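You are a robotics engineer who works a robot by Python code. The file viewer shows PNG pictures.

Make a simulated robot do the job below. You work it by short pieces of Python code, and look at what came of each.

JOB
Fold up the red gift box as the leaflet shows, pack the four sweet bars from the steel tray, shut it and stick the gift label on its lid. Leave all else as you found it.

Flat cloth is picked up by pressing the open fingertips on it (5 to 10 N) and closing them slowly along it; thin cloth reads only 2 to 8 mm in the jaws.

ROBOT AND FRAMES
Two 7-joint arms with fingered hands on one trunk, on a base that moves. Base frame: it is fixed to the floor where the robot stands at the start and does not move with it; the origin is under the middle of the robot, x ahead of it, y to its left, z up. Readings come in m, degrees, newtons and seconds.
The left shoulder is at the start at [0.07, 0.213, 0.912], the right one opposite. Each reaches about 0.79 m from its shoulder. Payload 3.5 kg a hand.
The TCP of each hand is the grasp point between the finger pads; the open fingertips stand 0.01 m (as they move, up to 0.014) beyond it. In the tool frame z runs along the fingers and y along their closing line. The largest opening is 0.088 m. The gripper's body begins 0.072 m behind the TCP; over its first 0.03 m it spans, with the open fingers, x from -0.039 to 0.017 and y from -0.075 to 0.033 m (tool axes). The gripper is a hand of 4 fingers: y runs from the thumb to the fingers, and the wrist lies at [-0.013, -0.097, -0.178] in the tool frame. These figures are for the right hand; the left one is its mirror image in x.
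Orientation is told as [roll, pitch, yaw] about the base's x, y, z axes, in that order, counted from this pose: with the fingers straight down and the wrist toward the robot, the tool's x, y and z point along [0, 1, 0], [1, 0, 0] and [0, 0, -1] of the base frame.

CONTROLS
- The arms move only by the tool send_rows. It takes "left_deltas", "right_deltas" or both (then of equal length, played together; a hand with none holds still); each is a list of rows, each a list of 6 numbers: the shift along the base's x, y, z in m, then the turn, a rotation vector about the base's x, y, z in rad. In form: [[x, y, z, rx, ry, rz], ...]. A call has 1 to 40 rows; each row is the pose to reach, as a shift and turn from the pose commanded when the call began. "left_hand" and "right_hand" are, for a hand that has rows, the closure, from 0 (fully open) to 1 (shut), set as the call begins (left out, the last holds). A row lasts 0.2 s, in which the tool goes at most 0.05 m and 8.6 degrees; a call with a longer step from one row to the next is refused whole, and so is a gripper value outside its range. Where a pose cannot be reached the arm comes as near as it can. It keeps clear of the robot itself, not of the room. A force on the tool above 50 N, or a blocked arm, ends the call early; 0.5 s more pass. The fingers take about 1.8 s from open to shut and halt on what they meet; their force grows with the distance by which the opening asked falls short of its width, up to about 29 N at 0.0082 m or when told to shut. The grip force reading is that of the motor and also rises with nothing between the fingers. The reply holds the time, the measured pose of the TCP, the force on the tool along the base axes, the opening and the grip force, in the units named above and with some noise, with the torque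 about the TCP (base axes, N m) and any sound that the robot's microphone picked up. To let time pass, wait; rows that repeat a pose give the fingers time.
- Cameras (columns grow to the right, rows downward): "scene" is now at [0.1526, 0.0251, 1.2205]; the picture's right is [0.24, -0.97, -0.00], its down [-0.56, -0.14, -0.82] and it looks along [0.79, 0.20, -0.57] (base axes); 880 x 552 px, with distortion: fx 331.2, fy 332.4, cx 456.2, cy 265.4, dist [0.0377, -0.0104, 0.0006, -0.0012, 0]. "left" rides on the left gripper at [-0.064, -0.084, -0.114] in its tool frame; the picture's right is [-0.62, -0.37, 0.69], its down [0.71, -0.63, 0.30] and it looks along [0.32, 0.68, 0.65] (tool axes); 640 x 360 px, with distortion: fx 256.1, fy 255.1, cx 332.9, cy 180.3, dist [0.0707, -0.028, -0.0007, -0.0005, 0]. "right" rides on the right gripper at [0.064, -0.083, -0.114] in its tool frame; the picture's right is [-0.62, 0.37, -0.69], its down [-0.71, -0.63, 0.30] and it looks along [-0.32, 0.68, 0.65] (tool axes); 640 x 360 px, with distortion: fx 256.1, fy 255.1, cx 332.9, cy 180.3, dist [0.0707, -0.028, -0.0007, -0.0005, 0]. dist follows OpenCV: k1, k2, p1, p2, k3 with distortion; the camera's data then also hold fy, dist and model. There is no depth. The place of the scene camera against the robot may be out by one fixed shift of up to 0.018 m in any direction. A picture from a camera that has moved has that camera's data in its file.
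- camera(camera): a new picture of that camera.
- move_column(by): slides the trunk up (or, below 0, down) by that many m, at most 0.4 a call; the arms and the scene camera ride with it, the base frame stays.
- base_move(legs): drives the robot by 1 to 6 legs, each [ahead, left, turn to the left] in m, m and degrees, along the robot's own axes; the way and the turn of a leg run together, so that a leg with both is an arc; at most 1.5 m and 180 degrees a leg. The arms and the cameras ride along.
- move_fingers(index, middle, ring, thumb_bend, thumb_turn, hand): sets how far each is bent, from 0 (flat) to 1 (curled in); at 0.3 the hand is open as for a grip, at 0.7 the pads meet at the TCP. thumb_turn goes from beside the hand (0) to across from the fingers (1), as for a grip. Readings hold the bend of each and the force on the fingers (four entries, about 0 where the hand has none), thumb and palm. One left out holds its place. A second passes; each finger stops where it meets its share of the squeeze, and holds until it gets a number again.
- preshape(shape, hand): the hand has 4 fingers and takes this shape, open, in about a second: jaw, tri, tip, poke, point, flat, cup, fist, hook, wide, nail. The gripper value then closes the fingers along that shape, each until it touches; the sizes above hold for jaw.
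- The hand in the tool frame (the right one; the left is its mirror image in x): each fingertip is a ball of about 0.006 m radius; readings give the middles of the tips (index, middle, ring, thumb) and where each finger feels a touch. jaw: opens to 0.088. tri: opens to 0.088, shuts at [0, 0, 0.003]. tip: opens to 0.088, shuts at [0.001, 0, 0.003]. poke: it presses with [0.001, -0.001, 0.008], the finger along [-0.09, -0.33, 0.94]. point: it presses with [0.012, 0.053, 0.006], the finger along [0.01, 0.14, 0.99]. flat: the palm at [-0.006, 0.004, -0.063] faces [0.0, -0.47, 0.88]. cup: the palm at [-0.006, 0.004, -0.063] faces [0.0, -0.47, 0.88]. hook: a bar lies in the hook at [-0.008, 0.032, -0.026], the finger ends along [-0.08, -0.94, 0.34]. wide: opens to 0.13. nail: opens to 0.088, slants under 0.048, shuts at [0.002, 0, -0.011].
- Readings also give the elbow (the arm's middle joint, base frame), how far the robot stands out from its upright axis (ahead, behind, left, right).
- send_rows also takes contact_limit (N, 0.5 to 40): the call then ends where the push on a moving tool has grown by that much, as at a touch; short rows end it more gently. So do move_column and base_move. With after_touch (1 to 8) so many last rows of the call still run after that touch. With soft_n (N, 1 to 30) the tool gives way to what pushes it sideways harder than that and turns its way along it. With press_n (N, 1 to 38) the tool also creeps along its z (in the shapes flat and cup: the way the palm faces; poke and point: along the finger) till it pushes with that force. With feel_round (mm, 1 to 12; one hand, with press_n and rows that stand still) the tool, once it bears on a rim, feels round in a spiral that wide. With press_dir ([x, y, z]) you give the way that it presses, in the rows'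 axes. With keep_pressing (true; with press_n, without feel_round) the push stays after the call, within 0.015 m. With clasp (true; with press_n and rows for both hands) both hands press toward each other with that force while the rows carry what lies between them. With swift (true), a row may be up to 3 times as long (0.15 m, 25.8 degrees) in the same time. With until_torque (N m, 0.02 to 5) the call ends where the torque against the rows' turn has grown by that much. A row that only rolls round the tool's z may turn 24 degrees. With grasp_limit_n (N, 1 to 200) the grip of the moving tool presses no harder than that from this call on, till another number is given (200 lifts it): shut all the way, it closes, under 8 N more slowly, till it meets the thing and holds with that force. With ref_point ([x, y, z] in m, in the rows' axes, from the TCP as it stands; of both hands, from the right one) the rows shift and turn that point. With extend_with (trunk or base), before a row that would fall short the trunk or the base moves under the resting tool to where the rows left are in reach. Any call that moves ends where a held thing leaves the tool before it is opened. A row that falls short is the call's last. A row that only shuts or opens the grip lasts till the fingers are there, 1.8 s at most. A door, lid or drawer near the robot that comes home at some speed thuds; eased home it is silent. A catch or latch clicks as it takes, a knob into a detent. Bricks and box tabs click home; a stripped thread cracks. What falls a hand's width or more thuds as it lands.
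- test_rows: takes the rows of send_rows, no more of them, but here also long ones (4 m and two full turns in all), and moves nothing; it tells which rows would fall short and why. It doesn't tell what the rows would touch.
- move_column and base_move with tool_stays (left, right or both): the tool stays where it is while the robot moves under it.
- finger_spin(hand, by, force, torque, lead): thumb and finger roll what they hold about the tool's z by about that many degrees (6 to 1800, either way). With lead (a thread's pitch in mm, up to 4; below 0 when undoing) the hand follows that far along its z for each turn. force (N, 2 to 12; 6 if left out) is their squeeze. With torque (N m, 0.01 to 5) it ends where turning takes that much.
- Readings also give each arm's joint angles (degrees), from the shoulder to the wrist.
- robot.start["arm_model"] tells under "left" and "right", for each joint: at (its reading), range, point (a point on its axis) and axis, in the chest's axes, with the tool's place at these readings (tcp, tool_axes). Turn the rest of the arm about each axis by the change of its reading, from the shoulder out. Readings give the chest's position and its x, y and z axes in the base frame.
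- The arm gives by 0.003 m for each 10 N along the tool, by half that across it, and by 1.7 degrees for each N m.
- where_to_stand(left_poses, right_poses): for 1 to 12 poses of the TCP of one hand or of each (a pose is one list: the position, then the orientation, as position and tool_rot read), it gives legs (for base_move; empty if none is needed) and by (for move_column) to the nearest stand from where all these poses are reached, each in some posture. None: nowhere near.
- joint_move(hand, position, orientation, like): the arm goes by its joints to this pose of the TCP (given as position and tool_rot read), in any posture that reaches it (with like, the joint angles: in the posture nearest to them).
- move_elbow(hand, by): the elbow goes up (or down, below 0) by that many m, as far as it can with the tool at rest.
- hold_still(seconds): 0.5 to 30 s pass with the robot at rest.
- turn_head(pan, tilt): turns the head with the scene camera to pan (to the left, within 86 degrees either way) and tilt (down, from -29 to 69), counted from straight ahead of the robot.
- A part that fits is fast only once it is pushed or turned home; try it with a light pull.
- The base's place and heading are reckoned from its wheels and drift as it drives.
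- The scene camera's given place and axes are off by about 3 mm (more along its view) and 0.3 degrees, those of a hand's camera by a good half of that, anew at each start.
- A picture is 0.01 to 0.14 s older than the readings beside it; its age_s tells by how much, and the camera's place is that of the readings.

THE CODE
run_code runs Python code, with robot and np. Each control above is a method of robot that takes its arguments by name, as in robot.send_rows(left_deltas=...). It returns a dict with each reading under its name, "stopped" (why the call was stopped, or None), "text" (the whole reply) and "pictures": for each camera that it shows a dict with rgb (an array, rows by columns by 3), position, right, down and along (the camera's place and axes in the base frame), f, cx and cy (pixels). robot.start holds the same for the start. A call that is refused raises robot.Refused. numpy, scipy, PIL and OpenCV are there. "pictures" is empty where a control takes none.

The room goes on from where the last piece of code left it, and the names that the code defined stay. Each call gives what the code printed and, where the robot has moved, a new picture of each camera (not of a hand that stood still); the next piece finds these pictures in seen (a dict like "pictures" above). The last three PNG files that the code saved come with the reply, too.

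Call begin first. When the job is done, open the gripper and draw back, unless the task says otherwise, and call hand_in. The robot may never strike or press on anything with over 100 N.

Request:
begin()

```text
The code runs in /workdir/runs/start0.
time_s: 0.0
left_position: [0.4445, 0.1496, 0.9702]
left_tool_rot: [0.0, 0.2, 0.0]
left_ft_force: [0.0, 0.1, 0.3]
left_wrist_torque: [0.01, 0.0, 0.02]
left_gripper_width: 0.0877
left_grasp_force: 0.1
left_shape: jaw
left_bend: [0.3, 0.3, 0.3, 0.3, 0.97]
left_finger forces: [0.0, 0.0, 0.0, 0.0, 0.0, 0.0]
left_fingertips: [[-0.0051, 0.0491, 0.0029], [0.0089, 0.0505, 0.0023], [0.0222, 0.0507, 0.0003], [0.0008, -0.0496, 0.0006]]
left_joint angles: [169.8, 27.0, 49.9, 111.2, 59.9, -28.5, -11.6]
left_elbow: [0.1386, 0.3294, 1.1767]
right_position: [0.5185, -0.2157, 0.8996]
right_tool_rot: [0.1, 0.1, -0.1]
right_ft_force: [0.3, -0.6, -0.1]
right_wrist_torque: [0.01, -0.01, -0.01]
right_gripper_width: 0.0877
right_grasp_force: 0.0
right_shape: jaw
right_bend: [0.3, 0.3, 0.3, 0.3, 0.97]
right_finger forces: [0.1, 0.0, 0.0, 0.1, 0.0, 0.0]
right_fingertips: [[0.0051, 0.0493, 0.0018], [-0.0089, 0.0497, 0.0026], [-0.023, 0.05, 0.0001], [0.0002, -0.0498, 0.0011]]
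right_joint angles: [167.3, 19.1, 18.0, 108.7, 28.0, -21.5, -13.5]
right_elbow: [0.1574, -0.3008, 1.1802]
trunk travel left (down, up): [-0.475, 0.365]
robot x, y, heading: [-0.0051, -0.0013, -0.1]
stands out: [0.582, 0.265, 0.399, 0.368]
chest position: [0.0033, -0.0013, 0.9122]
chest axes: [[1.0, 0.0, -0.0023], [0.0, 1.0, 0.0001], [0.0023, -0.0001, 1.0]]
head pan, tilt: [14.2, 34.9]
at 0 s; pictures: scene, right, left
```

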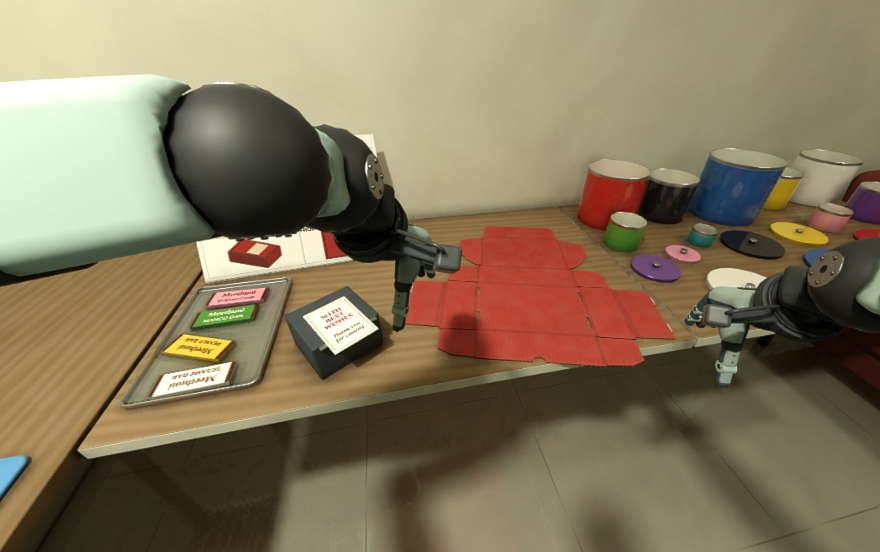

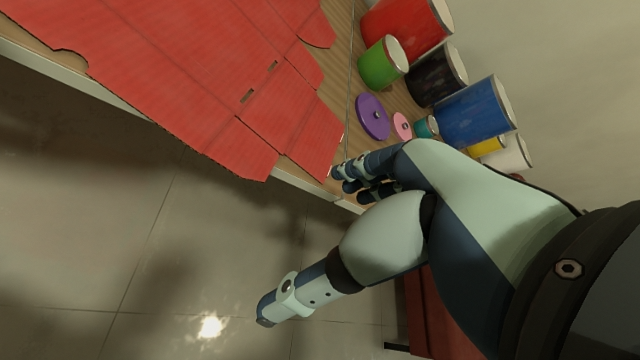

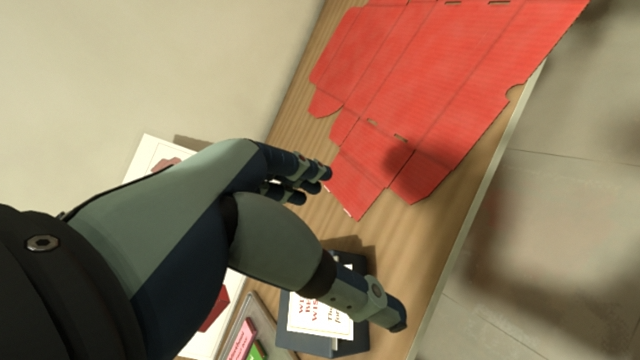

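```python
import time
s=robot.start
for k,v in s.items():
    if k not in ('pictures','text'): print(k, v)
for k,v in s['pictures'].items():
    print(k,{a:b for a,b in v.items() if a!='rgb'})
print([m for m in dir(robot) if not m.startswith('_')])
```

```text
stopped None
time_s 0.0
left_position [0.4445, 0.1496, 0.9702]
left_tool_rot [0.0, 0.2, 0.0]
left_ft_force [0.0, 0.1, 0.3]
left_wrist_torque [0.01, 0.0, 0.02]
left_gripper_width 0.0877
left_grasp_force 0.1
left_shape jaw
left_bend [0.3, 0.3, 0.3, 0.3, 0.97]
left_finger forces [0.0, 0.0, 0.0, 0.0, 0.0, 0.0]
left_fingertips [[-0.0051, 0.0491, 0.0029], [0.0089, 0.0505, 0.0023], [0.0222, 0.0507, 0.0003], [0.0008, -0.0496, 0.0006]]
left_joint angles [169.8, 27.0, 49.9, 111.2, 59.9, -28.5, -11.6]
left_elbow [0.1386, 0.3294, 1.1767]
right_position [0.5185, -0.2157, 0.8996]
right_tool_rot [0.1, 0.1, -0.1]
right_ft_force [0.3, -0.6, -0.1]
right_wrist_torque [0.01, -0.01, -0.01]
right_gripper_width 0.0877
right_grasp_force 0.0
right_shape jaw
right_bend [0.3, 0.3, 0.3, 0.3, 0.97]
right_finger forces [0.1, 0.0, 0.0, 0.1, 0.0, 0.0]
right_fingertips [[0.0051, 0.0493, 0.0018], [-0.0089, 0.0497, 0.0026], [-0.023, 0.05, 0.0001], [0.0002, -0.0498, 0.0011]]
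right_joint angles [167.3, 19.1, 18.0, 108.7, 28.0, -21.5, -13.5]
right_elbow [0.1574, -0.3008, 1.1802]
trunk travel left (down, up) [-0.475, 0.365]
robot x, y, heading [-0.0051, -0.0013, -0.1]
stands out [0.582, 0.265, 0.399, 0.368]
chest position [0.0033, -0.0013, 0.9122]
chest axes [[1.0, 0.0, -0.0023], [0.0, 1.0, 0.0001], [0.0023, -0.0001, 1.0]]
head pan, tilt [14.2, 34.9]
arm_model {'left': {'at': [169.81, 27.01, 49.87, 111.22, 59.9, -28.52, -11.6], 'range': [[-66.0, 170.0], [-23.0, 147.0], [-147.0, 147.0], [2.0, 144.0], [-84.0, 84.0], [-115.0, 115.0], [-172.0, 172.0]], 'point': [[0.0679, 0.1455, 0.0003], [0.0679, 0.213, 0.0003], [0.0817, 0.2532, 0.078], [0.1339, 0.3273, 0.2658], [0.2765, 0.1552, 0.2688], [0.3419, 0.1622, 0.2387], [0.3751, 0.1622, 0.1949]], 'axis': [[0.0, -1.0, 0.0001], [-0.9846, 0.0, 0.1746], [-0.1556, -0.4542, -0.8772], [0.7017, 0.5742, -0.4217], [0.3967, 0.1767, 0.9008], [0.1601, -0.9796, 0.1217], [-0.6047, 0.0001, 0.7964]], 'slides': [False, False, False, False, False, False, False], 'tcp': [0.4394, 0.1496, 0.0612], 'tool_axes': [[0.0001, 1.0, -0.0001], [1.0, -0.0001, 0.0036], [0.0036, -0.0001, -1.0]]}, 'right': {'at': [167.33, 19.15, 18.01, 108.71, 28.03, -21.45, -13.52], 'range': [[-66.0, 170.0], [-23.0, 147.0], [-147.0, 147.0], [2.0, 144.0], [-84.0, 84.0], [-115.0, 115.0], [-172.0, 172.0]], 'point': [[0.0679, -0.1453, 0.0003], [0.0679, -0.2128, 0.0003], [0.0861, -0.2419, 0.082], [0.1559, -0.3011, 0.2693], [0.3552, -0.2228, 0.2055], [0.4164, -0.229, 0.1675], [0.4497, -0.229, 0.1237]], 'axis': [[0.0, -1.0, 0.0001], [0.9761, 0.0, -0.2171], [0.2051, -0.3279, 0.9222], [-0.234, 0.8984, 0.3716], [-0.4991, 0.2169, -0.8389], [-0.1855, -0.9725, -0.1411], [0.6053, 0.0001, -0.796]], 'slides': [False, False, False, False, False, False, False], 'tcp': [0.5141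, -0.2164, -0.0099], 'tool_axes': [[-0.0007, 1.0, -0.0004], [1.0, 0.0007, 0.0044], [0.0044, -0.0004, -1.0]]}}
scene {'position': array([0.1526, 0.0251, 1.2205]), 'right': array([ 2.449e-01, -9.696e-01, -6.000e-04]), 'down': array([-0.556 , -0.1399, -0.8194]), 'along': array([ 0.7943,  0.201 , -0.5733]), 'f': 331.2, 'cx': 456.2, 'cy': 265.4, 'fy': 332.4, 'dist': array([ 0.0377, -0.0104,  0.0006, -0.0012,  0.    ]), 'model': 'radial', 'age_s': 0.049}
right {'position': array([ 0.4349, -0.1501,  1.0131]), 'right': array([ 0.3672, -0.621 ,  0.6925]), 'down': array([-0.6313, -0.7131, -0.3047]), 'along': array([ 0.683 , -0.3253, -0.6539]), 'f': 256.1, 'cx': 332.9, 'cy': 180.3, 'fy': 255.1, 'dist': array([ 0.0707, -0.028 , -0.0007, -0.0005,  0.    ]), 'model': 'radial', 'age_s': 0.056}
left {'position': array([0.3601, 0.0846, 1.0843]), 'right': array([-0.369 , -0.6209, -0.6917]), 'down': array([-0.63  ,  0.7142, -0.305 ]), 'along': array([ 0.6833,  0.3232, -0.6546]), 'f': 256.1, 'cx': 332.9, 'cy': 180.3, 'fy': 255.1, 'dist': array([ 0.0707, -0.028 , -0.0007, -0.0005,  0.    ]), 'model': 'radial', 'age_s': 0.044}
['Refused', 'start']
at 0 s; pictures: none, as the robot has not moved
```

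```python
lib = r'''
import numpy as np, cv2, time
from scipy.spatial.transform import Rotation as Rot
from PIL import Image
np.set_printoptions(precision=4, suppress=True, linewidth=160)
R0=np.array([[0,1,0],[1,0,0],[0,0,-1.]]).T
def rpy2R(rpy): return Rot.from_euler('xyz',rpy,degrees=True).as_matrix()@R0
def R2rpy(R): return Rot.from_matrix(R@R0.T).as_euler('xyz',degrees=True)
def camK(c): return np.array([[c['f'],0,c['cx']],[0,c['fy'],c['cy']],[0,0,1.]])
def camR(c):
    M=np.array([c['right'],c['down'],c['along']],float).T
    U,_,Vt=np.linalg.svd(M); return U@Vt
def ray(c,uv):
    uv=np.array(uv,float).reshape(-1,1,2)
    n=cv2.undistortPoints(uv,camK(c),np.array(c['dist'],float)).reshape(-1,2)
    d=np.c_[n,np.ones(len(n))]@camR(c).T
    return d/np.linalg.norm(d,axis=1)[:,None]
def onz(c,uv,z):
    d=ray(c,uv); p=np.array(c['position'],float)
    t=(z-p[2])/d[:,2]; r=p+d*t[:,None]
    return r[0] if np.ndim(uv)==1 else r
def proj(c,P):
    P1=np.array(P,float).reshape(-1,3); Q=(P1-np.array(c['position']))@camR(c)
    uv,_=cv2.projectPoints(Q,np.zeros(3),np.zeros(3),camK(c),np.array(c['dist'],float))
    uv=uv.reshape(-1,2)
    return uv[0] if np.ndim(P)==1 else uv
def tri(obs):
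    A=np.zeros((3,3));b=np.zeros(3);L=[]
    for c,uv in obs:
        d=ray(c,uv)[0];p=np.array(c['position']);M=np.eye(3)-np.outer(d,d);A+=M;b+=M@p;L.append((M,p))
    X=np.linalg.solve(A,b)
    return X,[round(float(np.linalg.norm(M@(X-p))),4) for M,p in L]
def crop(c,box,s=3,name='crop.png',grid=0):
    im=c['rgb'] if isinstance(c,dict) else c
    x0,y0,x1,y1=box
    o=cv2.resize(np.ascontiguousarray(im[y0:y1,x0:x1]),None,fx=s,fy=s,interpolation=cv2.INTER_CUBIC)
    if grid:
        for x in range((x0//grid+1)*grid,x1,grid):
            X=int((x-x0+.5)*s); cv2.line(o,(X,0),(X,8),(255,255,0),1); cv2.putText(o,str(x),(X+2,18),0,.4,(255,255,0),1)
        for y in range((y0//grid+1)*grid,y1,grid):
            Y=int((y-y0+.5)*s); cv2.line(o,(0,Y),(8,Y),(255,255,0),1); cv2.putText(o,str(y),(10,Y+4),0,.4,(255,255,0),1)
    if name: Image.fromarray(o).save(name)
    return o
def ortho(c,z,xr,yr,res=0.0005,name='ortho.png',grid=0.05):
    xs=np.arange(xr[1],xr[0],-res); ys=np.arange(yr[1],yr[0],-res)
    X,Y=np.meshgrid(xs,ys,indexing='ij'); P=np.stack([X,Y,np.full_like(X,z)],-1).reshape(-1,3)
    Q=(P-np.array(c['position']))@camR(c); bad=Q[:,2]<0.02; Q[bad,2]=1
    x=Q[:,0]/Q[:,2]; y=Q[:,1]/Q[:,2]; r2=x*x+y*y; bad|=r2>3.0
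    k1,k2,p1,p2,k3=c['dist']; f=1+k1*r2+k2*r2*r2
    u=(x*f+2*p1*x*y+p2*(r2+2*x*x))*c['f']+c['cx']; v=(y*f+p1*(r2+2*y*y)+2*p2*x*y)*c['fy']+c['cy']
    u[bad]=-10
    o=cv2.remap(c['rgb'],u.reshape(X.shape).astype('f4'),v.reshape(X.shape).astype('f4'),cv2.INTER_CUBIC)
    if grid:
        for gx in np.arange(np.ceil(xr[0]/grid)*grid,xr[1],grid):
            r=int(round((xr[1]-gx)/res)); cv2.line(o,(0,r),(12,r),(255,255,0),1); cv2.putText(o,'%.2f'%gx,(14,r+4),0,.4,(255,255,0),1)
            for gy in np.arange(np.ceil(yr[0]/grid)*grid,yr[1],grid):
                q=int(round((yr[1]-gy)/res)); cv2.drawMarker(o,(q,r),(0,255,255),cv2.MARKER_CROSS,5,1)
        for gy in np.arange(np.ceil(yr[0]/grid)*grid,yr[1],grid):
            q=int(round((yr[1]-gy)/res)); cv2.line(o,(q,0),(q,12),(255,255,0),1); cv2.putText(o,'%.2f'%gy,(q-14,24),0,.4,(255,255,0),1)
    if name: Image.fromarray(o).save(name)
    return o
'''
open('lib.py','w').write(lib); exec(lib)
ST=dict(robot.start)
def upd(r):
    for k,v in r.items():
        if k not in('pictures',): ST[k]=v
    return r
def pos(h): return np.array(ST[h+'_position'],float)
def rot(h): return rpy2R(ST[h+'_tool_rot'])
def show(h=None):
    for hh in ([h] if h else ['left','right']):
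        print(hh,pos(hh),ST[hh+'_tool_rot'],'F',ST[hh+'_ft_force'],'w',ST[hh+'_gripper_width'],'J',ST[hh+'_joint angles'],'ff',ST[hh+'_finger forces'])
    if ST.get('stopped'): print('STOPPED',ST['stopped'])
r=upd(robot.send_rows(left_deltas=[[0.0-0.005*i,0.025*i,0.0,0,0,0] for i in range(1,13)]))
print(r['text'])
r=upd(robot.turn_head(pan=18,tilt=30))
```

```text
time_s: 2.2
left_position: [0.4153, 0.2942, 0.9705]
left_tool_rot: [0.0, 0.2, 0.0]
left_ft_force: [0.1, 0.4, -0.2]
left_wrist_torque: [0.0, 0.02, 0.0]
left_gripper_width: 0.0877
left_grasp_force: 0.2
left_shape: jaw
left_bend: [0.3, 0.3, 0.3, 0.3, 0.97]
left_finger forces: [0.1, 0.1, 0.0, 0.0, 0.0, 0.0]
left_fingertips: [[-0.0051, 0.0491, 0.0029], [0.0089, 0.0505, 0.0023], [0.0222, 0.0507, 0.0003], [0.0008, -0.0496, 0.0006]]
left_joint angles: [170.9, 53.7, 54.4, 111.5, 82.6, -23.3, -38.6]
left_elbow: [0.1151, 0.4368, 1.1017]
left hand out of reach, approached as far as the arm can: row 6 (row 6: joint 1, 5 at its end (1 is at the shoulder); short by 0.005 m and 0.0 degrees)
right_position: [0.5186, -0.2154, 0.8998]
right_tool_rot: [0.0, 0.2, -0.1]
right_ft_force: [-0.3, 0.4, 0.4]
right_wrist_torque: [0.01, -0.01, -0.02]
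right_gripper_width: 0.0877
right_grasp_force: 0.1
right_shape: jaw
right_bend: [0.3, 0.3, 0.3, 0.3, 0.97]
right_finger forces: [0.0, 0.0, 0.1, 0.0, 0.0, 0.0]
right_fingertips: [[0.0051, 0.0493, 0.0018], [-0.0089, 0.0497, 0.0026], [-0.023, 0.05, 0.0001], [0.0002, -0.0498, 0.0011]]
right_joint angles: [167.2, 19.1, 18.0, 108.6, 28.0, -21.5, -13.6]
right_elbow: [0.1574, -0.3008, 1.1802]
left joints allow a turn about the tool's z of: [140.0, 0.0]
trunk travel left (down, up): [-0.475, 0.365]
robot x, y, heading: [-0.0051, -0.0013, -0.1]
stands out: [0.582, 0.265, 0.513, 0.367]
chest position: [0.0032, -0.0008, 0.9125]
chest axes: [[1.0, 0.0, -0.0022], [0.0, 1.0, -0.0005], [0.0022, 0.0005, 1.0]]
head pan, tilt: [14.2, 34.9]
at 3 s; pictures: scene, left
```

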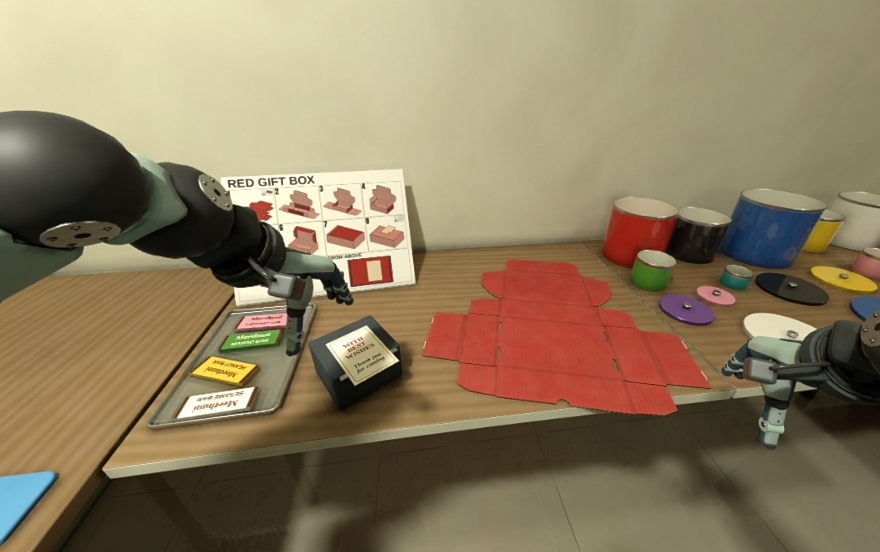

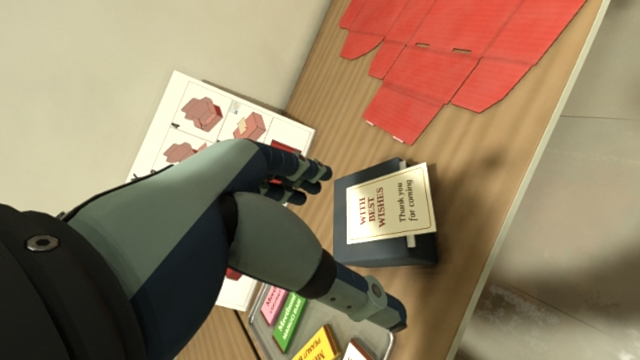

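```python
P0=dict(robot.start['pictures']); P1=dict(seen)
print(seen.keys())
# left side flap far corner / near corner
print(tri([(P1['scene'],(435,312)),(P1['left'],(362,118))]))
print(tri([(P1['scene'],(422,356)),(P1['left'],(404,145)),(P0['left'],(358,221))]))
print(tri([(P1['scene'],(710,388)),(P0['right'],(322,182))]))
print(tri([(P1['scene'],(565,401)),(P0['right'],(75,52)),(P0['left'],(508,88))]))
crop(P1['scene'],(210,160,430,310),5,'a.png')
crop(P1['scene'],(410,245,730,425),4,'b.png',grid=20)
```

```text
dict_keys(['scene', 'right', 'left'])
(array([0.7199, 0.269 , 0.7566]), [0.0046, 0.0046])
(array([0.6084, 0.2536, 0.7362]), [0.0088, 0.0098, 0.0015])
(array([ 0.7171, -0.2831,  0.7157]), [0.0046, 0.0046])
(array([ 0.5658, -0.0225,  0.7622]), [0.0085, 0.0046, 0.0044])
at 3 s; pictures: a.png, b.png
```

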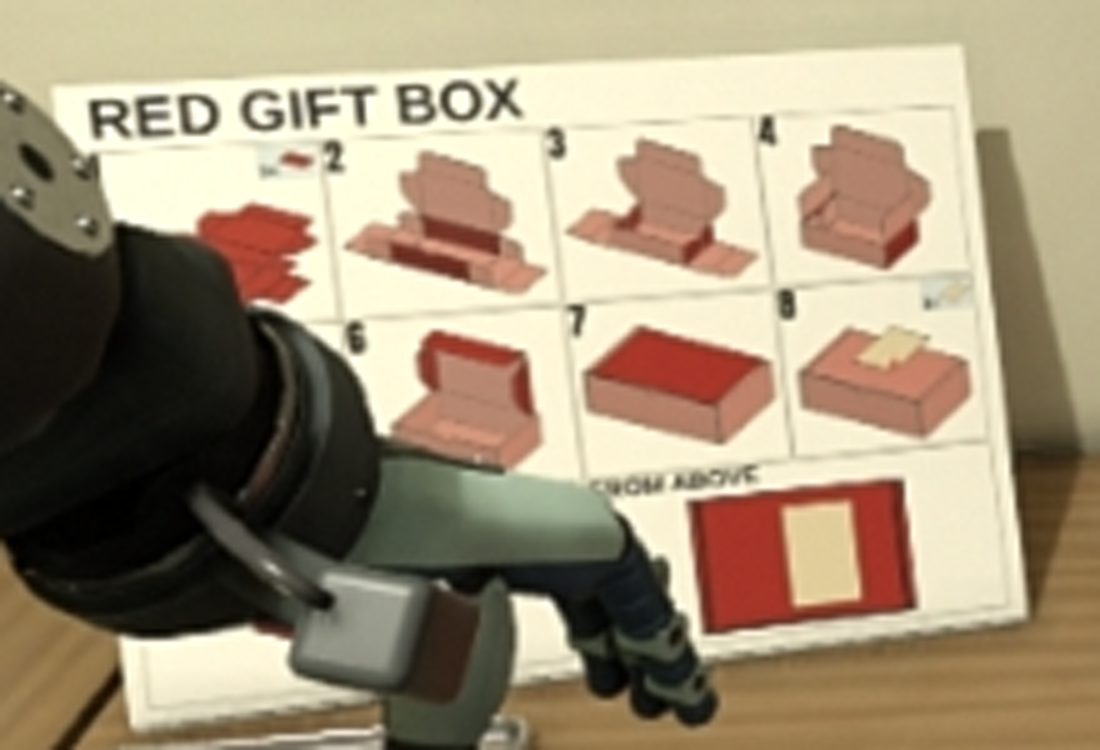

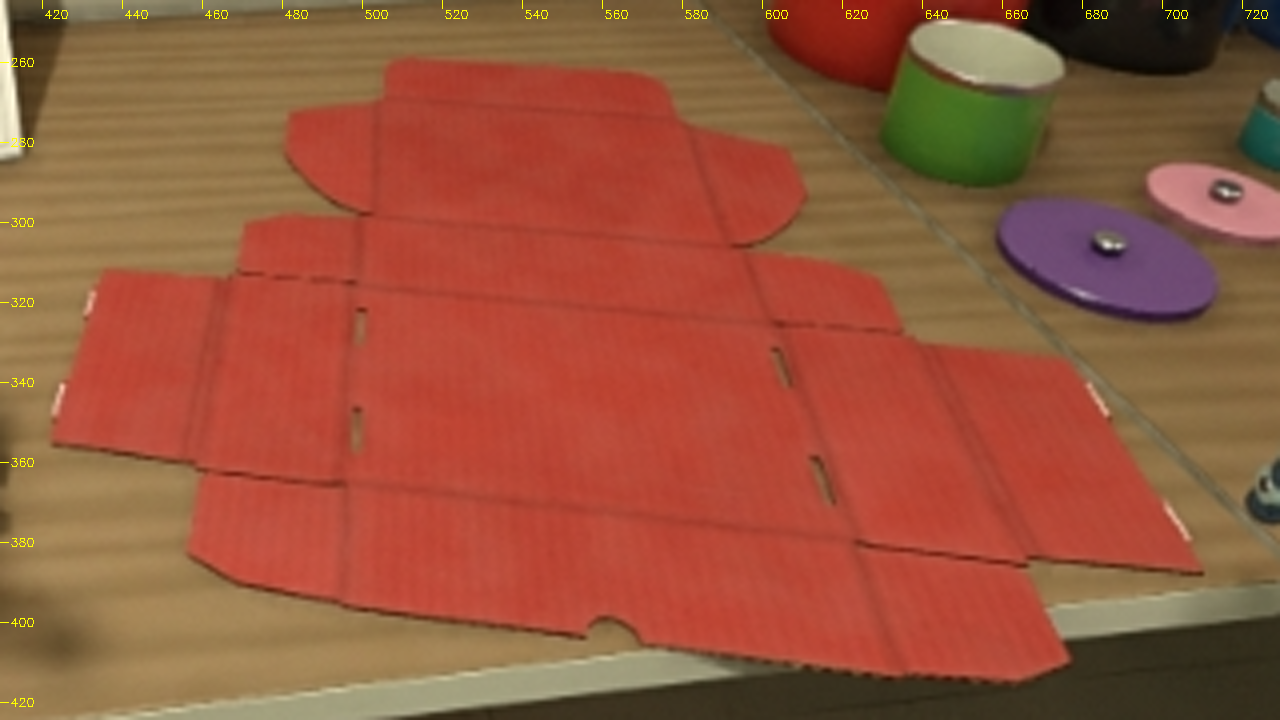

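```python
lib2=r'''
AM=robot.start['arm_model']
def fk_chest(h,q,allpts=False):
    m=AM[h]; T=np.eye(4); pts=[]; axs=[]
    for i in range(7):
        a=np.array(m['axis'][i]);a=a/np.linalg.norm(a);p=np.array(m['point'][i])
        pts.append(T[:3,:3]@p+T[:3,3]); axs.append(T[:3,:3]@a)
        th=np.radians(q[i]-m['at'][i]); K=np.array([[0,-a[2],a[1]],[a[2],0,-a[0]],[-a[1],a[0],0]])
        R=np.eye(3)+np.sin(th)*K+(1-np.cos(th))*K@K
        Ti=np.eye(4);Ti[:3,:3]=R;Ti[:3,3]=p-R@p;T=T@Ti
    P=T[:3,:3]@np.array(m['tcp'])+T[:3,3]; R=T[:3,:3]@np.array(m['tool_axes']).T
    return (P,R,np.array(pts),np.array(axs)) if allpts else (P,R)
def chest():
    return np.array(ST['chest position']),np.array(ST['chest axes']).T
def fk(h,q,ch=None):
    cp,cR=ch or chest(); P,R,pts,axs=fk_chest(h,q,True); return cp+cR@P,cR@R,cp+pts@cR.T
def ik(h,p,R,q0,ch=None,iters=80,margin=3,pull=0.0):
    cp,cR=ch or chest(); pc=cR.T@(np.array(p)-cp); Rc=cR.T@R
    rg=np.array(AM[h]['range']); lo=rg[:,0]+margin; hi=rg[:,1]-margin
    q=np.clip(np.array(q0,float),lo,hi)
    for it in range(iters):
        P,Rr,pts,axs=fk_chest(h,q,True)
        e=np.r_[pc-P,0.25*Rot.from_matrix(Rc@Rr.T).as_rotvec()]
        if np.linalg.norm(e)<2e-4: break
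        J=np.vstack([np.cross(axs,P-pts).T,0.25*axs.T])
        free=np.ones(7,bool)
        for k in range(3):
            Jf=J*free; dq=Jf.T@np.linalg.solve(Jf@Jf.T+3e-4*np.eye(6),e)
            blk=((q<=lo+1e-6)&(dq<0))|((q>=hi-1e-6)&(dq>0))
            if not blk.any(): break
            free&=~blk
        dq=np.degrees(dq); mx=np.abs(dq).max()
        if mx>15: dq*=15/mx
        q=np.clip(q+dq,lo,hi)
    return q,np.linalg.norm(e)
def ik_multi(h,p,R,n=12,ch=None,seed=0):
    rg=np.array(AM[h]['range']); rs=np.random.RandomState(seed); out=[]
    for k in range(n):
        q0=np.array(ST[h+'_joint angles']) if k==0 else rs.uniform(rg[:,0]*0.7,rg[:,1]*0.8)
        q,e=ik(h,p,R,q0,ch)
        if e<1e-3: out.append((float(np.min(np.minimum(q-rg[:,0],rg[:,1]-q))),q))
    out.sort(key=lambda t:-t[0]); return out
def rv(R): return Rot.from_matrix(R).as_rotvec()
def Rv(v): return Rot.from_rotvec(v).as_matrix()
def Rx(a): return Rv([np.radians(a),0,0])
def Ry(a): return Rv([0,np.radians(a),0])
def Rz(a): return Rv([0,0,np.radians(a)])
CAMT={'left':(np.array([-0.064,-0.084,-0.114]),np.array([[-0.62,-0.37,0.69],[0.71,-0.63,0.30],[0.32,0.68,0.65]]).T),
      'right':(np.array([0.064,-0.083,-0.114]),np.array([[-0.62,0.37,-0.69],[-0.71,-0.63,0.30],[-0.32,0.68,0.65]]).T)}
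def simcam(h,p,R):
    cp,cR=CAMT[h]; M=R@cR
    return dict(position=np.array(p)+R@cp,right=M[:,0],down=M[:,1],along=M[:,2],f=256.1,fy=255.1,cx=332.9,cy=180.3,dist=np.array([0.0707,-0.028,-0.0007,-0.0005,0]))
'''
open('lib2.py','w').write(lib2); exec(lib2)
for h in('left','right'):
    P,R,pts=fk(h,ST[h+'_joint angles']); print(P,pos(h),R2rpy(R)); print(pts)
ortho(P1['scene'],0.75,(0.4,1.15),(-0.45,0.8),0.001,'a.png');
```

```text
[0.4132 0.2949 0.9727] [0.4152 0.2945 0.9716] [-0.1138 -0.0872  0.042 ]
[[0.0702 0.1466 0.9124]
 [0.0702 0.2141 0.9123]
 [0.0784 0.2856 0.964 ]
 [0.1169 0.4384 1.1005]
 [0.2581 0.2899 1.1898]
 [0.3161 0.3078 1.1503]
 [0.3492 0.3077 1.1065]]
[ 0.5168 -0.2153  0.9017] [ 0.5186 -0.2153  0.8998] [-0.1065 -0.1494  0.0972]
[[ 0.0702 -0.1442  0.9125]
 [ 0.0702 -0.2117  0.9126]
 [ 0.0886 -0.2407  0.9943]
 [ 0.159  -0.2996  1.1815]
 [ 0.3582 -0.2215  1.1174]
 [ 0.4194 -0.2277  1.0793]
 [ 0.4526 -0.2278  1.0355]]
at 3 s; pictures: a.png
```

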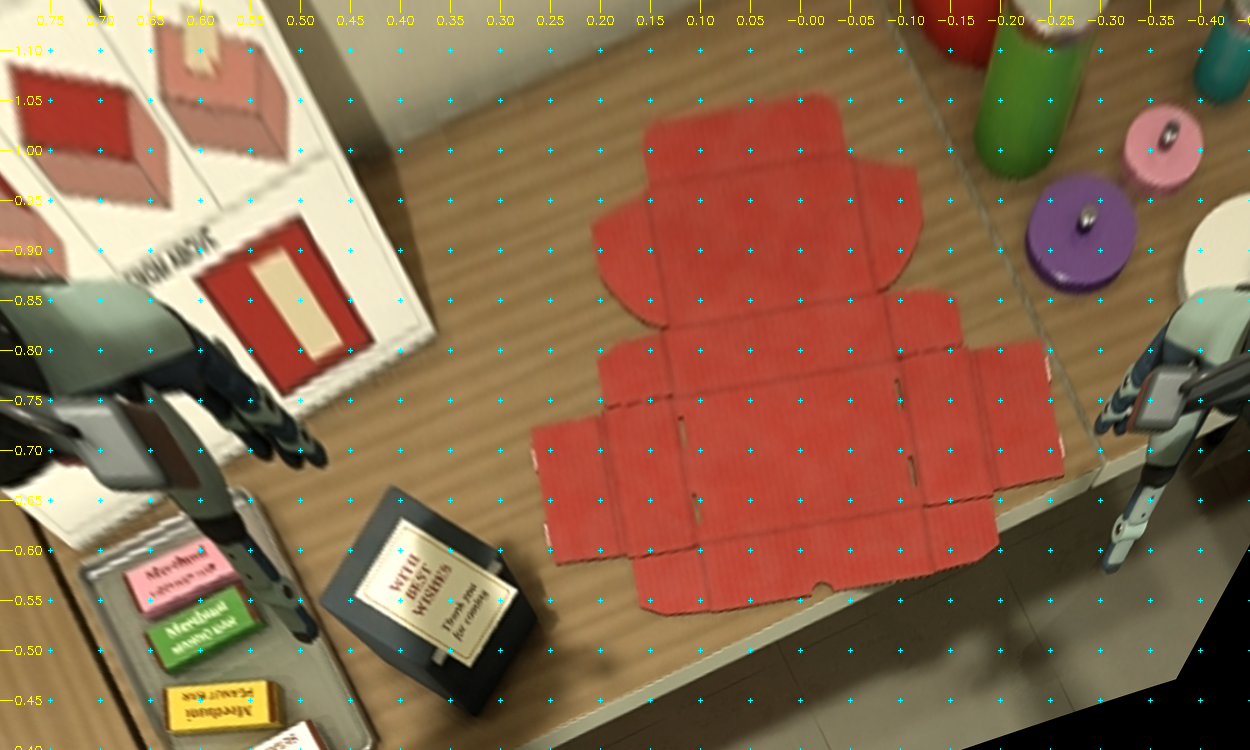

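```python
lib3=r'''
def interp(p0,R0_,wps,step=0.03,astep=6.0,minrows=1):
    rows=[];p=np.array(p0,float);R=R0_
    for (p1,R1) in wps:
        p1=np.array(p1,float)
        if R1 is None: R1=R
        w=rv(R1@R.T); n=max(minrows,int(np.ceil(np.linalg.norm(p1-p)/step-1e-6)),int(np.ceil(np.degrees(np.linalg.norm(w))/astep-1e-6)))
        for i in range(1,n+1): rows.append((p+(p1-p)*i/n,Rv(w*i/n)@R))
        p,R=p1,R1
    return rows
def todeltas(p0,R0_,rows): return [[float(x) for x in np.r_[p-p0,rv(R@R0_.T)]] for p,R in rows]
def notes(r):
    keys=('time_s','left_','right_','trunk travel','robot x','stands out','chest ','head pan')
    return [l for l in r['text'].split('\n') if l and not l.startswith(keys) and 'joints allow' not in l]
def go(h,p=None,R=None,step=0.03,astep=6.0,wps=None,hold=0,quiet=False,**kw):
    if wps is None: wps=[(pos(h) if p is None else p,R)]
    rows=interp(pos(h),rot(h),wps,step,astep); rows+= [rows[-1]]*hold
    r=None
    while rows:
        ch=rows[:40]; rows=rows[40:]
        r=upd(robot.send_rows(**{h+'_deltas':todeltas(pos(h),rot(h),ch)},**kw))
        n=notes(r)
        if n and not quiet: print(h,n)
        if r['stopped'] or any('out of reach' in l for l in n): break
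    return r
def test(h,wps):
    rows=interp(pos(h),rot(h),wps,0.05,10)
    r=robot.test_rows(**{h+'_deltas':todeltas(pos(h),rot(h),rows[:40])}); print(r['text'])
def cam(n):
    r=robot.camera(camera=n); return r['pictures'][n]
def save(c,name): Image.fromarray(c['rgb']).save(name)
def lookpose(h,campos,target,uv=(470,150),spin=0):
    # tool pose with the camera at campos, target at pixel uv
    cp,cR=CAMT[h]; U,_,Vt=np.linalg.svd(cR); cR=U@Vt
    d=np.array([(uv[0]-332.9)/256.1,(uv[1]-180.3)/255.1,1]); d/=np.linalg.norm(d); dt=cR@d
    w=np.array(target,float)-campos; w/=np.linalg.norm(w)
    a=R0@dt; ax=np.cross(a,w); R=Rv(ax/np.linalg.norm(ax)*np.arccos(a@w))@R0
    R=Rv(w*np.radians(spin))@R
    return np.array(campos)-R@cp,R
'''
open('lib3.py','w').write(lib3); exec(lib3)
tg=np.array([0.76,0.58,0.88]); cp=np.array([0.53,0.47,0.99])
for sp in (-60,-30,0,30,60):
    p,R=lookpose('left',cp,tg,(470,150),sp)
    s=ik_multi('left',p,R,6)
    print(sp,p,R2rpy(R),[(round(a),np.round(b)) for a,b in s[:2]])
```

```text
-60 [0.599  0.5768 0.9006] [-39.6508 -21.2808  67.7536] [(36, array([101.,  77., 101.,  83.,  48.,  38., -34.])), (24, array([146.,  71.,  40.,  84.,  41.,  29., -19.]))]
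-30 [0.6082 0.593  0.936 ] [-12.5229 -35.1431  42.527 ] [(38, array([100.,  74., 109.,  75.,  46.,  35., -73.])), (23, array([147.,  67.,  40.,  77.,  37.,  23., -52.]))]
0 [0.6263 0.5905 0.9715] [ 21.3597 -35.5943  10.4092] [(33, array([ 101.,   67.,  114.,   67.,   46.,   32., -109.])), (31, array([139.,  11., -53.,  71., -26.,  10.,  -1.]))]
30 [0.6486 0.5701 0.9977] [ 49.0959 -22.3636 -15.4416] [(32, array([ 105.,   61.,  114.,   61.,   47.,   30., -140.])), (29, array([132.,   6., -64.,  64., -35.,  12., -16.]))]
60 [0.669  0.5372 1.0074] [ 67.4325  -1.4296 -31.4357] [(26, array([ 144.,   47.,   34.,   64.,   30.,    4., -127.])), (24, array([127.,   1., -73.,  61., -42.,  14., -35.]))]
at 3 s; pictures: none, as the robot has not moved
```

```python
p,R=lookpose('left',np.array([0.51,0.45,0.99]),tg,(470,150),-25)
print(p)
test('left',[(p,R)])
r=go('left',p,R); show('left')
c=cam('left'); crop(c,(280,0,640,360),3,'a.png');
```

```text
[0.5885 0.5774 0.948 ]
every row is in reach
left fingertips at the last pose, as now bent (base frame): [[0.622, 0.598, 0.977], [0.615, 0.61, 0.975], [0.606, 0.621, 0.977], [0.558, 0.554, 0.915]]
left [0.5884 0.5772 0.9469] [-6.1, -38.6, 38.2] F [-0.7, 0.5, 0.2] w 0.0877 J [146.9, 73.7, 50.0, 86.0, 42.4, 32.3, -60.2] ff [0.0, 0.0, 0.0, 0.0, 0.1, 0.0]
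at 6 s; pictures: scene, left, a.png
```

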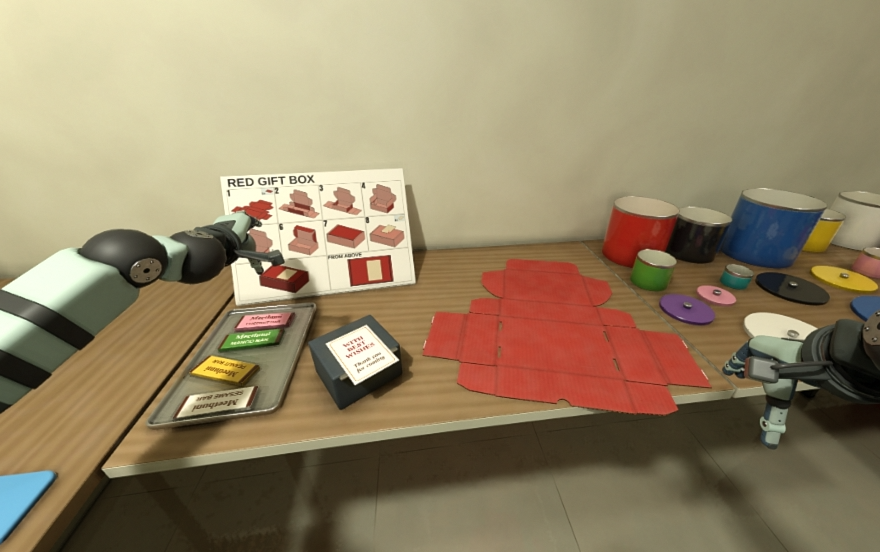

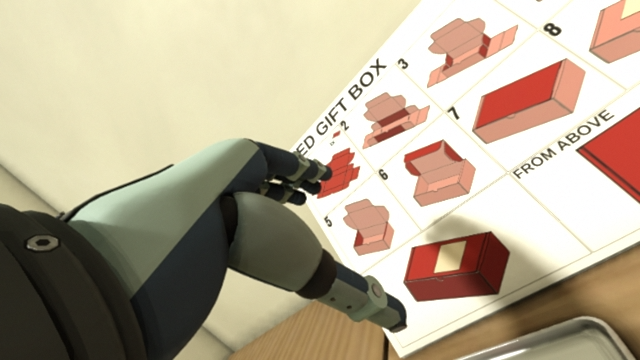

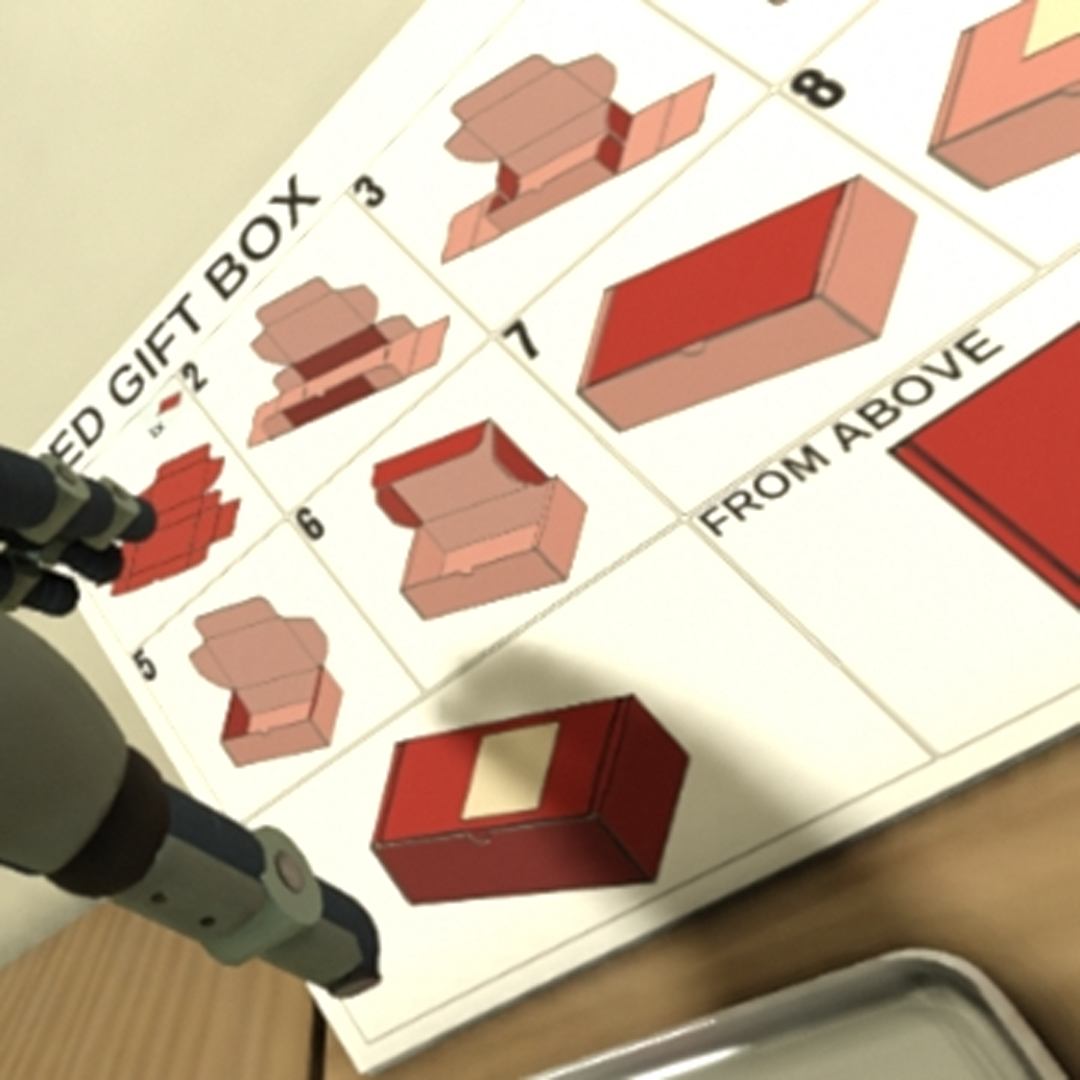

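```python
cA=cam('left'); sc=cam('scene')
BL=onz(sc,(237,307),0.752);BR=onz(sc,(415,285),0.752)
print(BL,BR, tri([(sc,(237,307)),(cA,(401,358))]), tri([(sc,(324,257)),(cA,(508,173))]), tri([(sc,(320,187)),(cA,(397,66))]))
p,R=lookpose('left',np.array([0.58,0.44,1.03]),np.array([0.82,0.55,0.93]),(470,150),-25)
print(p)
r=go('left',p,R); show('left')
cB=cam('left'); crop(cB,(280,0,640,360),3,'a.png');
```

```text
[0.5937 0.7134 0.752 ] [0.8048 0.359  0.752 ] (array([0.6139, 0.7513, 0.7325]), [0.0061, 0.0061]) (array([0.7284, 0.5564, 0.8497]), [0.0079, 0.0079]) (array([0.8007, 0.5941, 0.9909]), [0.0055, 0.0055])
[0.664  0.5633 0.9865]
left [0.6639 0.5624 0.9872] [-9.0, -38.5, 38.3] F [-0.4, -1.2, 0.1] w 0.0877 J [135.4, 55.9, 53.5, 62.8, 37.7, 20.1, -55.9] ff [0.0, 0.2, 0.0, 0.0, 0.0, 0.2]
at 7 s; pictures: scene, left, a.png
```

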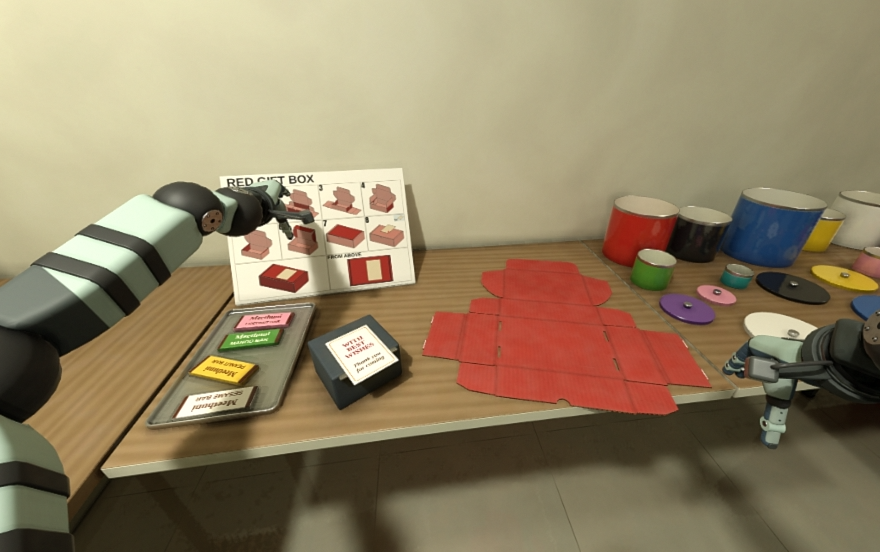

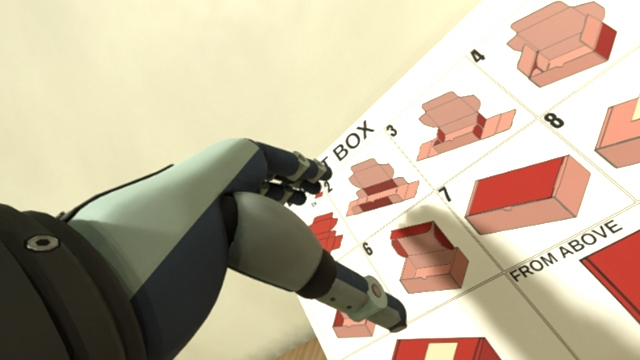

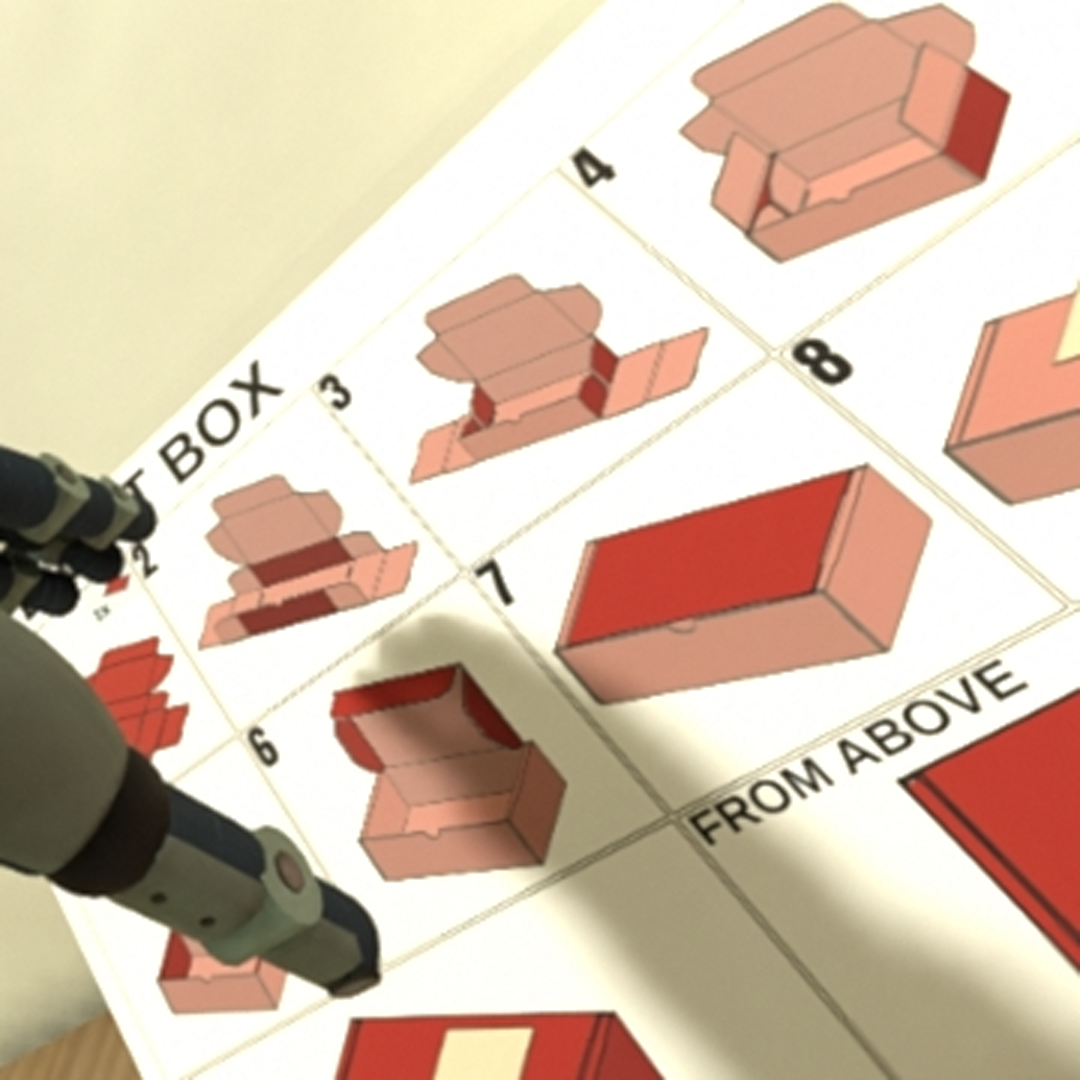

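```python
a=tri([(cA,(508,173)),(cB,(504,272))]); b=tri([(cA,(397,66)),(cB,(385,131))]); c_=tri([(cA,(537,30)),(cB,(538,118))]); d=tri([(cA,(376,171)),(cB,(359,246))])
print(a,b,c_,d)
Q=np.array([a[0],b[0],c_[0],d[0]]); o=Q.mean(0); n=np.linalg.svd(Q-o)[2][2]; n*=np.sign(-n[0]); print(n,o)
ex=np.cross([0,0,1],n); ex/=np.linalg.norm(ex); ey=np.cross(n,ex)
def planeview(c,o,ex,ey,ur,vr,res,name=None):
    us=np.arange(ur[0],ur[1],res); vs=np.arange(vr[1],vr[0],-res)
    V,U=np.meshgrid(vs,us,indexing='ij'); P=o+U[...,None]*ex+V[...,None]*ey
    Q=(P.reshape(-1,3)-np.array(c['position']))@camR(c); bad=Q[:,2]<0.02; Q[bad,2]=1
    x=Q[:,0]/Q[:,2]; y=Q[:,1]/Q[:,2]; r2=x*x+y*y; bad|=r2>3.0
    k1,k2,p1,p2,k3=c['dist']; f=1+k1*r2+k2*r2*r2
    u=(x*f+2*p1*x*y+p2*(r2+2*x*x))*c['f']+c['cx']; v=(y*f+p1*(r2+2*y*y)+2*p2*x*y)*c['fy']+c['cy']; u[bad]=-10
    im=cv2.remap(c['rgb'],u.reshape(U.shape).astype('f4'),v.reshape(U.shape).astype('f4'),cv2.INTER_CUBIC)
    if name: Image.fromarray(im).save(name)
    return im
planeview(cB,o,ex,ey,(-0.22,0.25),(-0.17,0.14),0.0004,'a.png')
planeview(cA,o,ex,ey,(-0.22,0.25),(-0.17,0.14),0.0004,'b.png')
p,R=lookpose('left',np.array([0.60,0.33,0.99]),np.array([0.80,0.47,0.86]),(470,150),-25)
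r=go('left',p,R); show('left')
cC=cam('left'); planeview(cC,o,ex,ey,(-0.22,0.25),(-0.17,0.14),0.0004,'c.png');
```

```text
(array([0.75  , 0.5669, 0.846 ]), [0.0003, 0.0003]) (array([0.8274, 0.6132, 0.9953]), [0.0007, 0.0007]) (array([0.8404, 0.5028, 0.9226]), [0.0002, 0.0002]) (array([0.7275, 0.6662, 0.9264]), [0.0008, 0.0008])
[-0.6993 -0.4943  0.5164] [0.7863 0.5873 0.9226]
left [0.6586 0.4661 0.9416] [2.0, -32.7, 38.1] F [-0.5, 0.3, 0.4] w 0.0877 J [131.3, 44.8, 57.5, 72.5, 60.8, 33.3, -37.2] ff [0.0, 0.0, 0.1, 0.0, 0.1, 0.0]
at 9 s; pictures: scene, left, a.png, b.png, c.png
```

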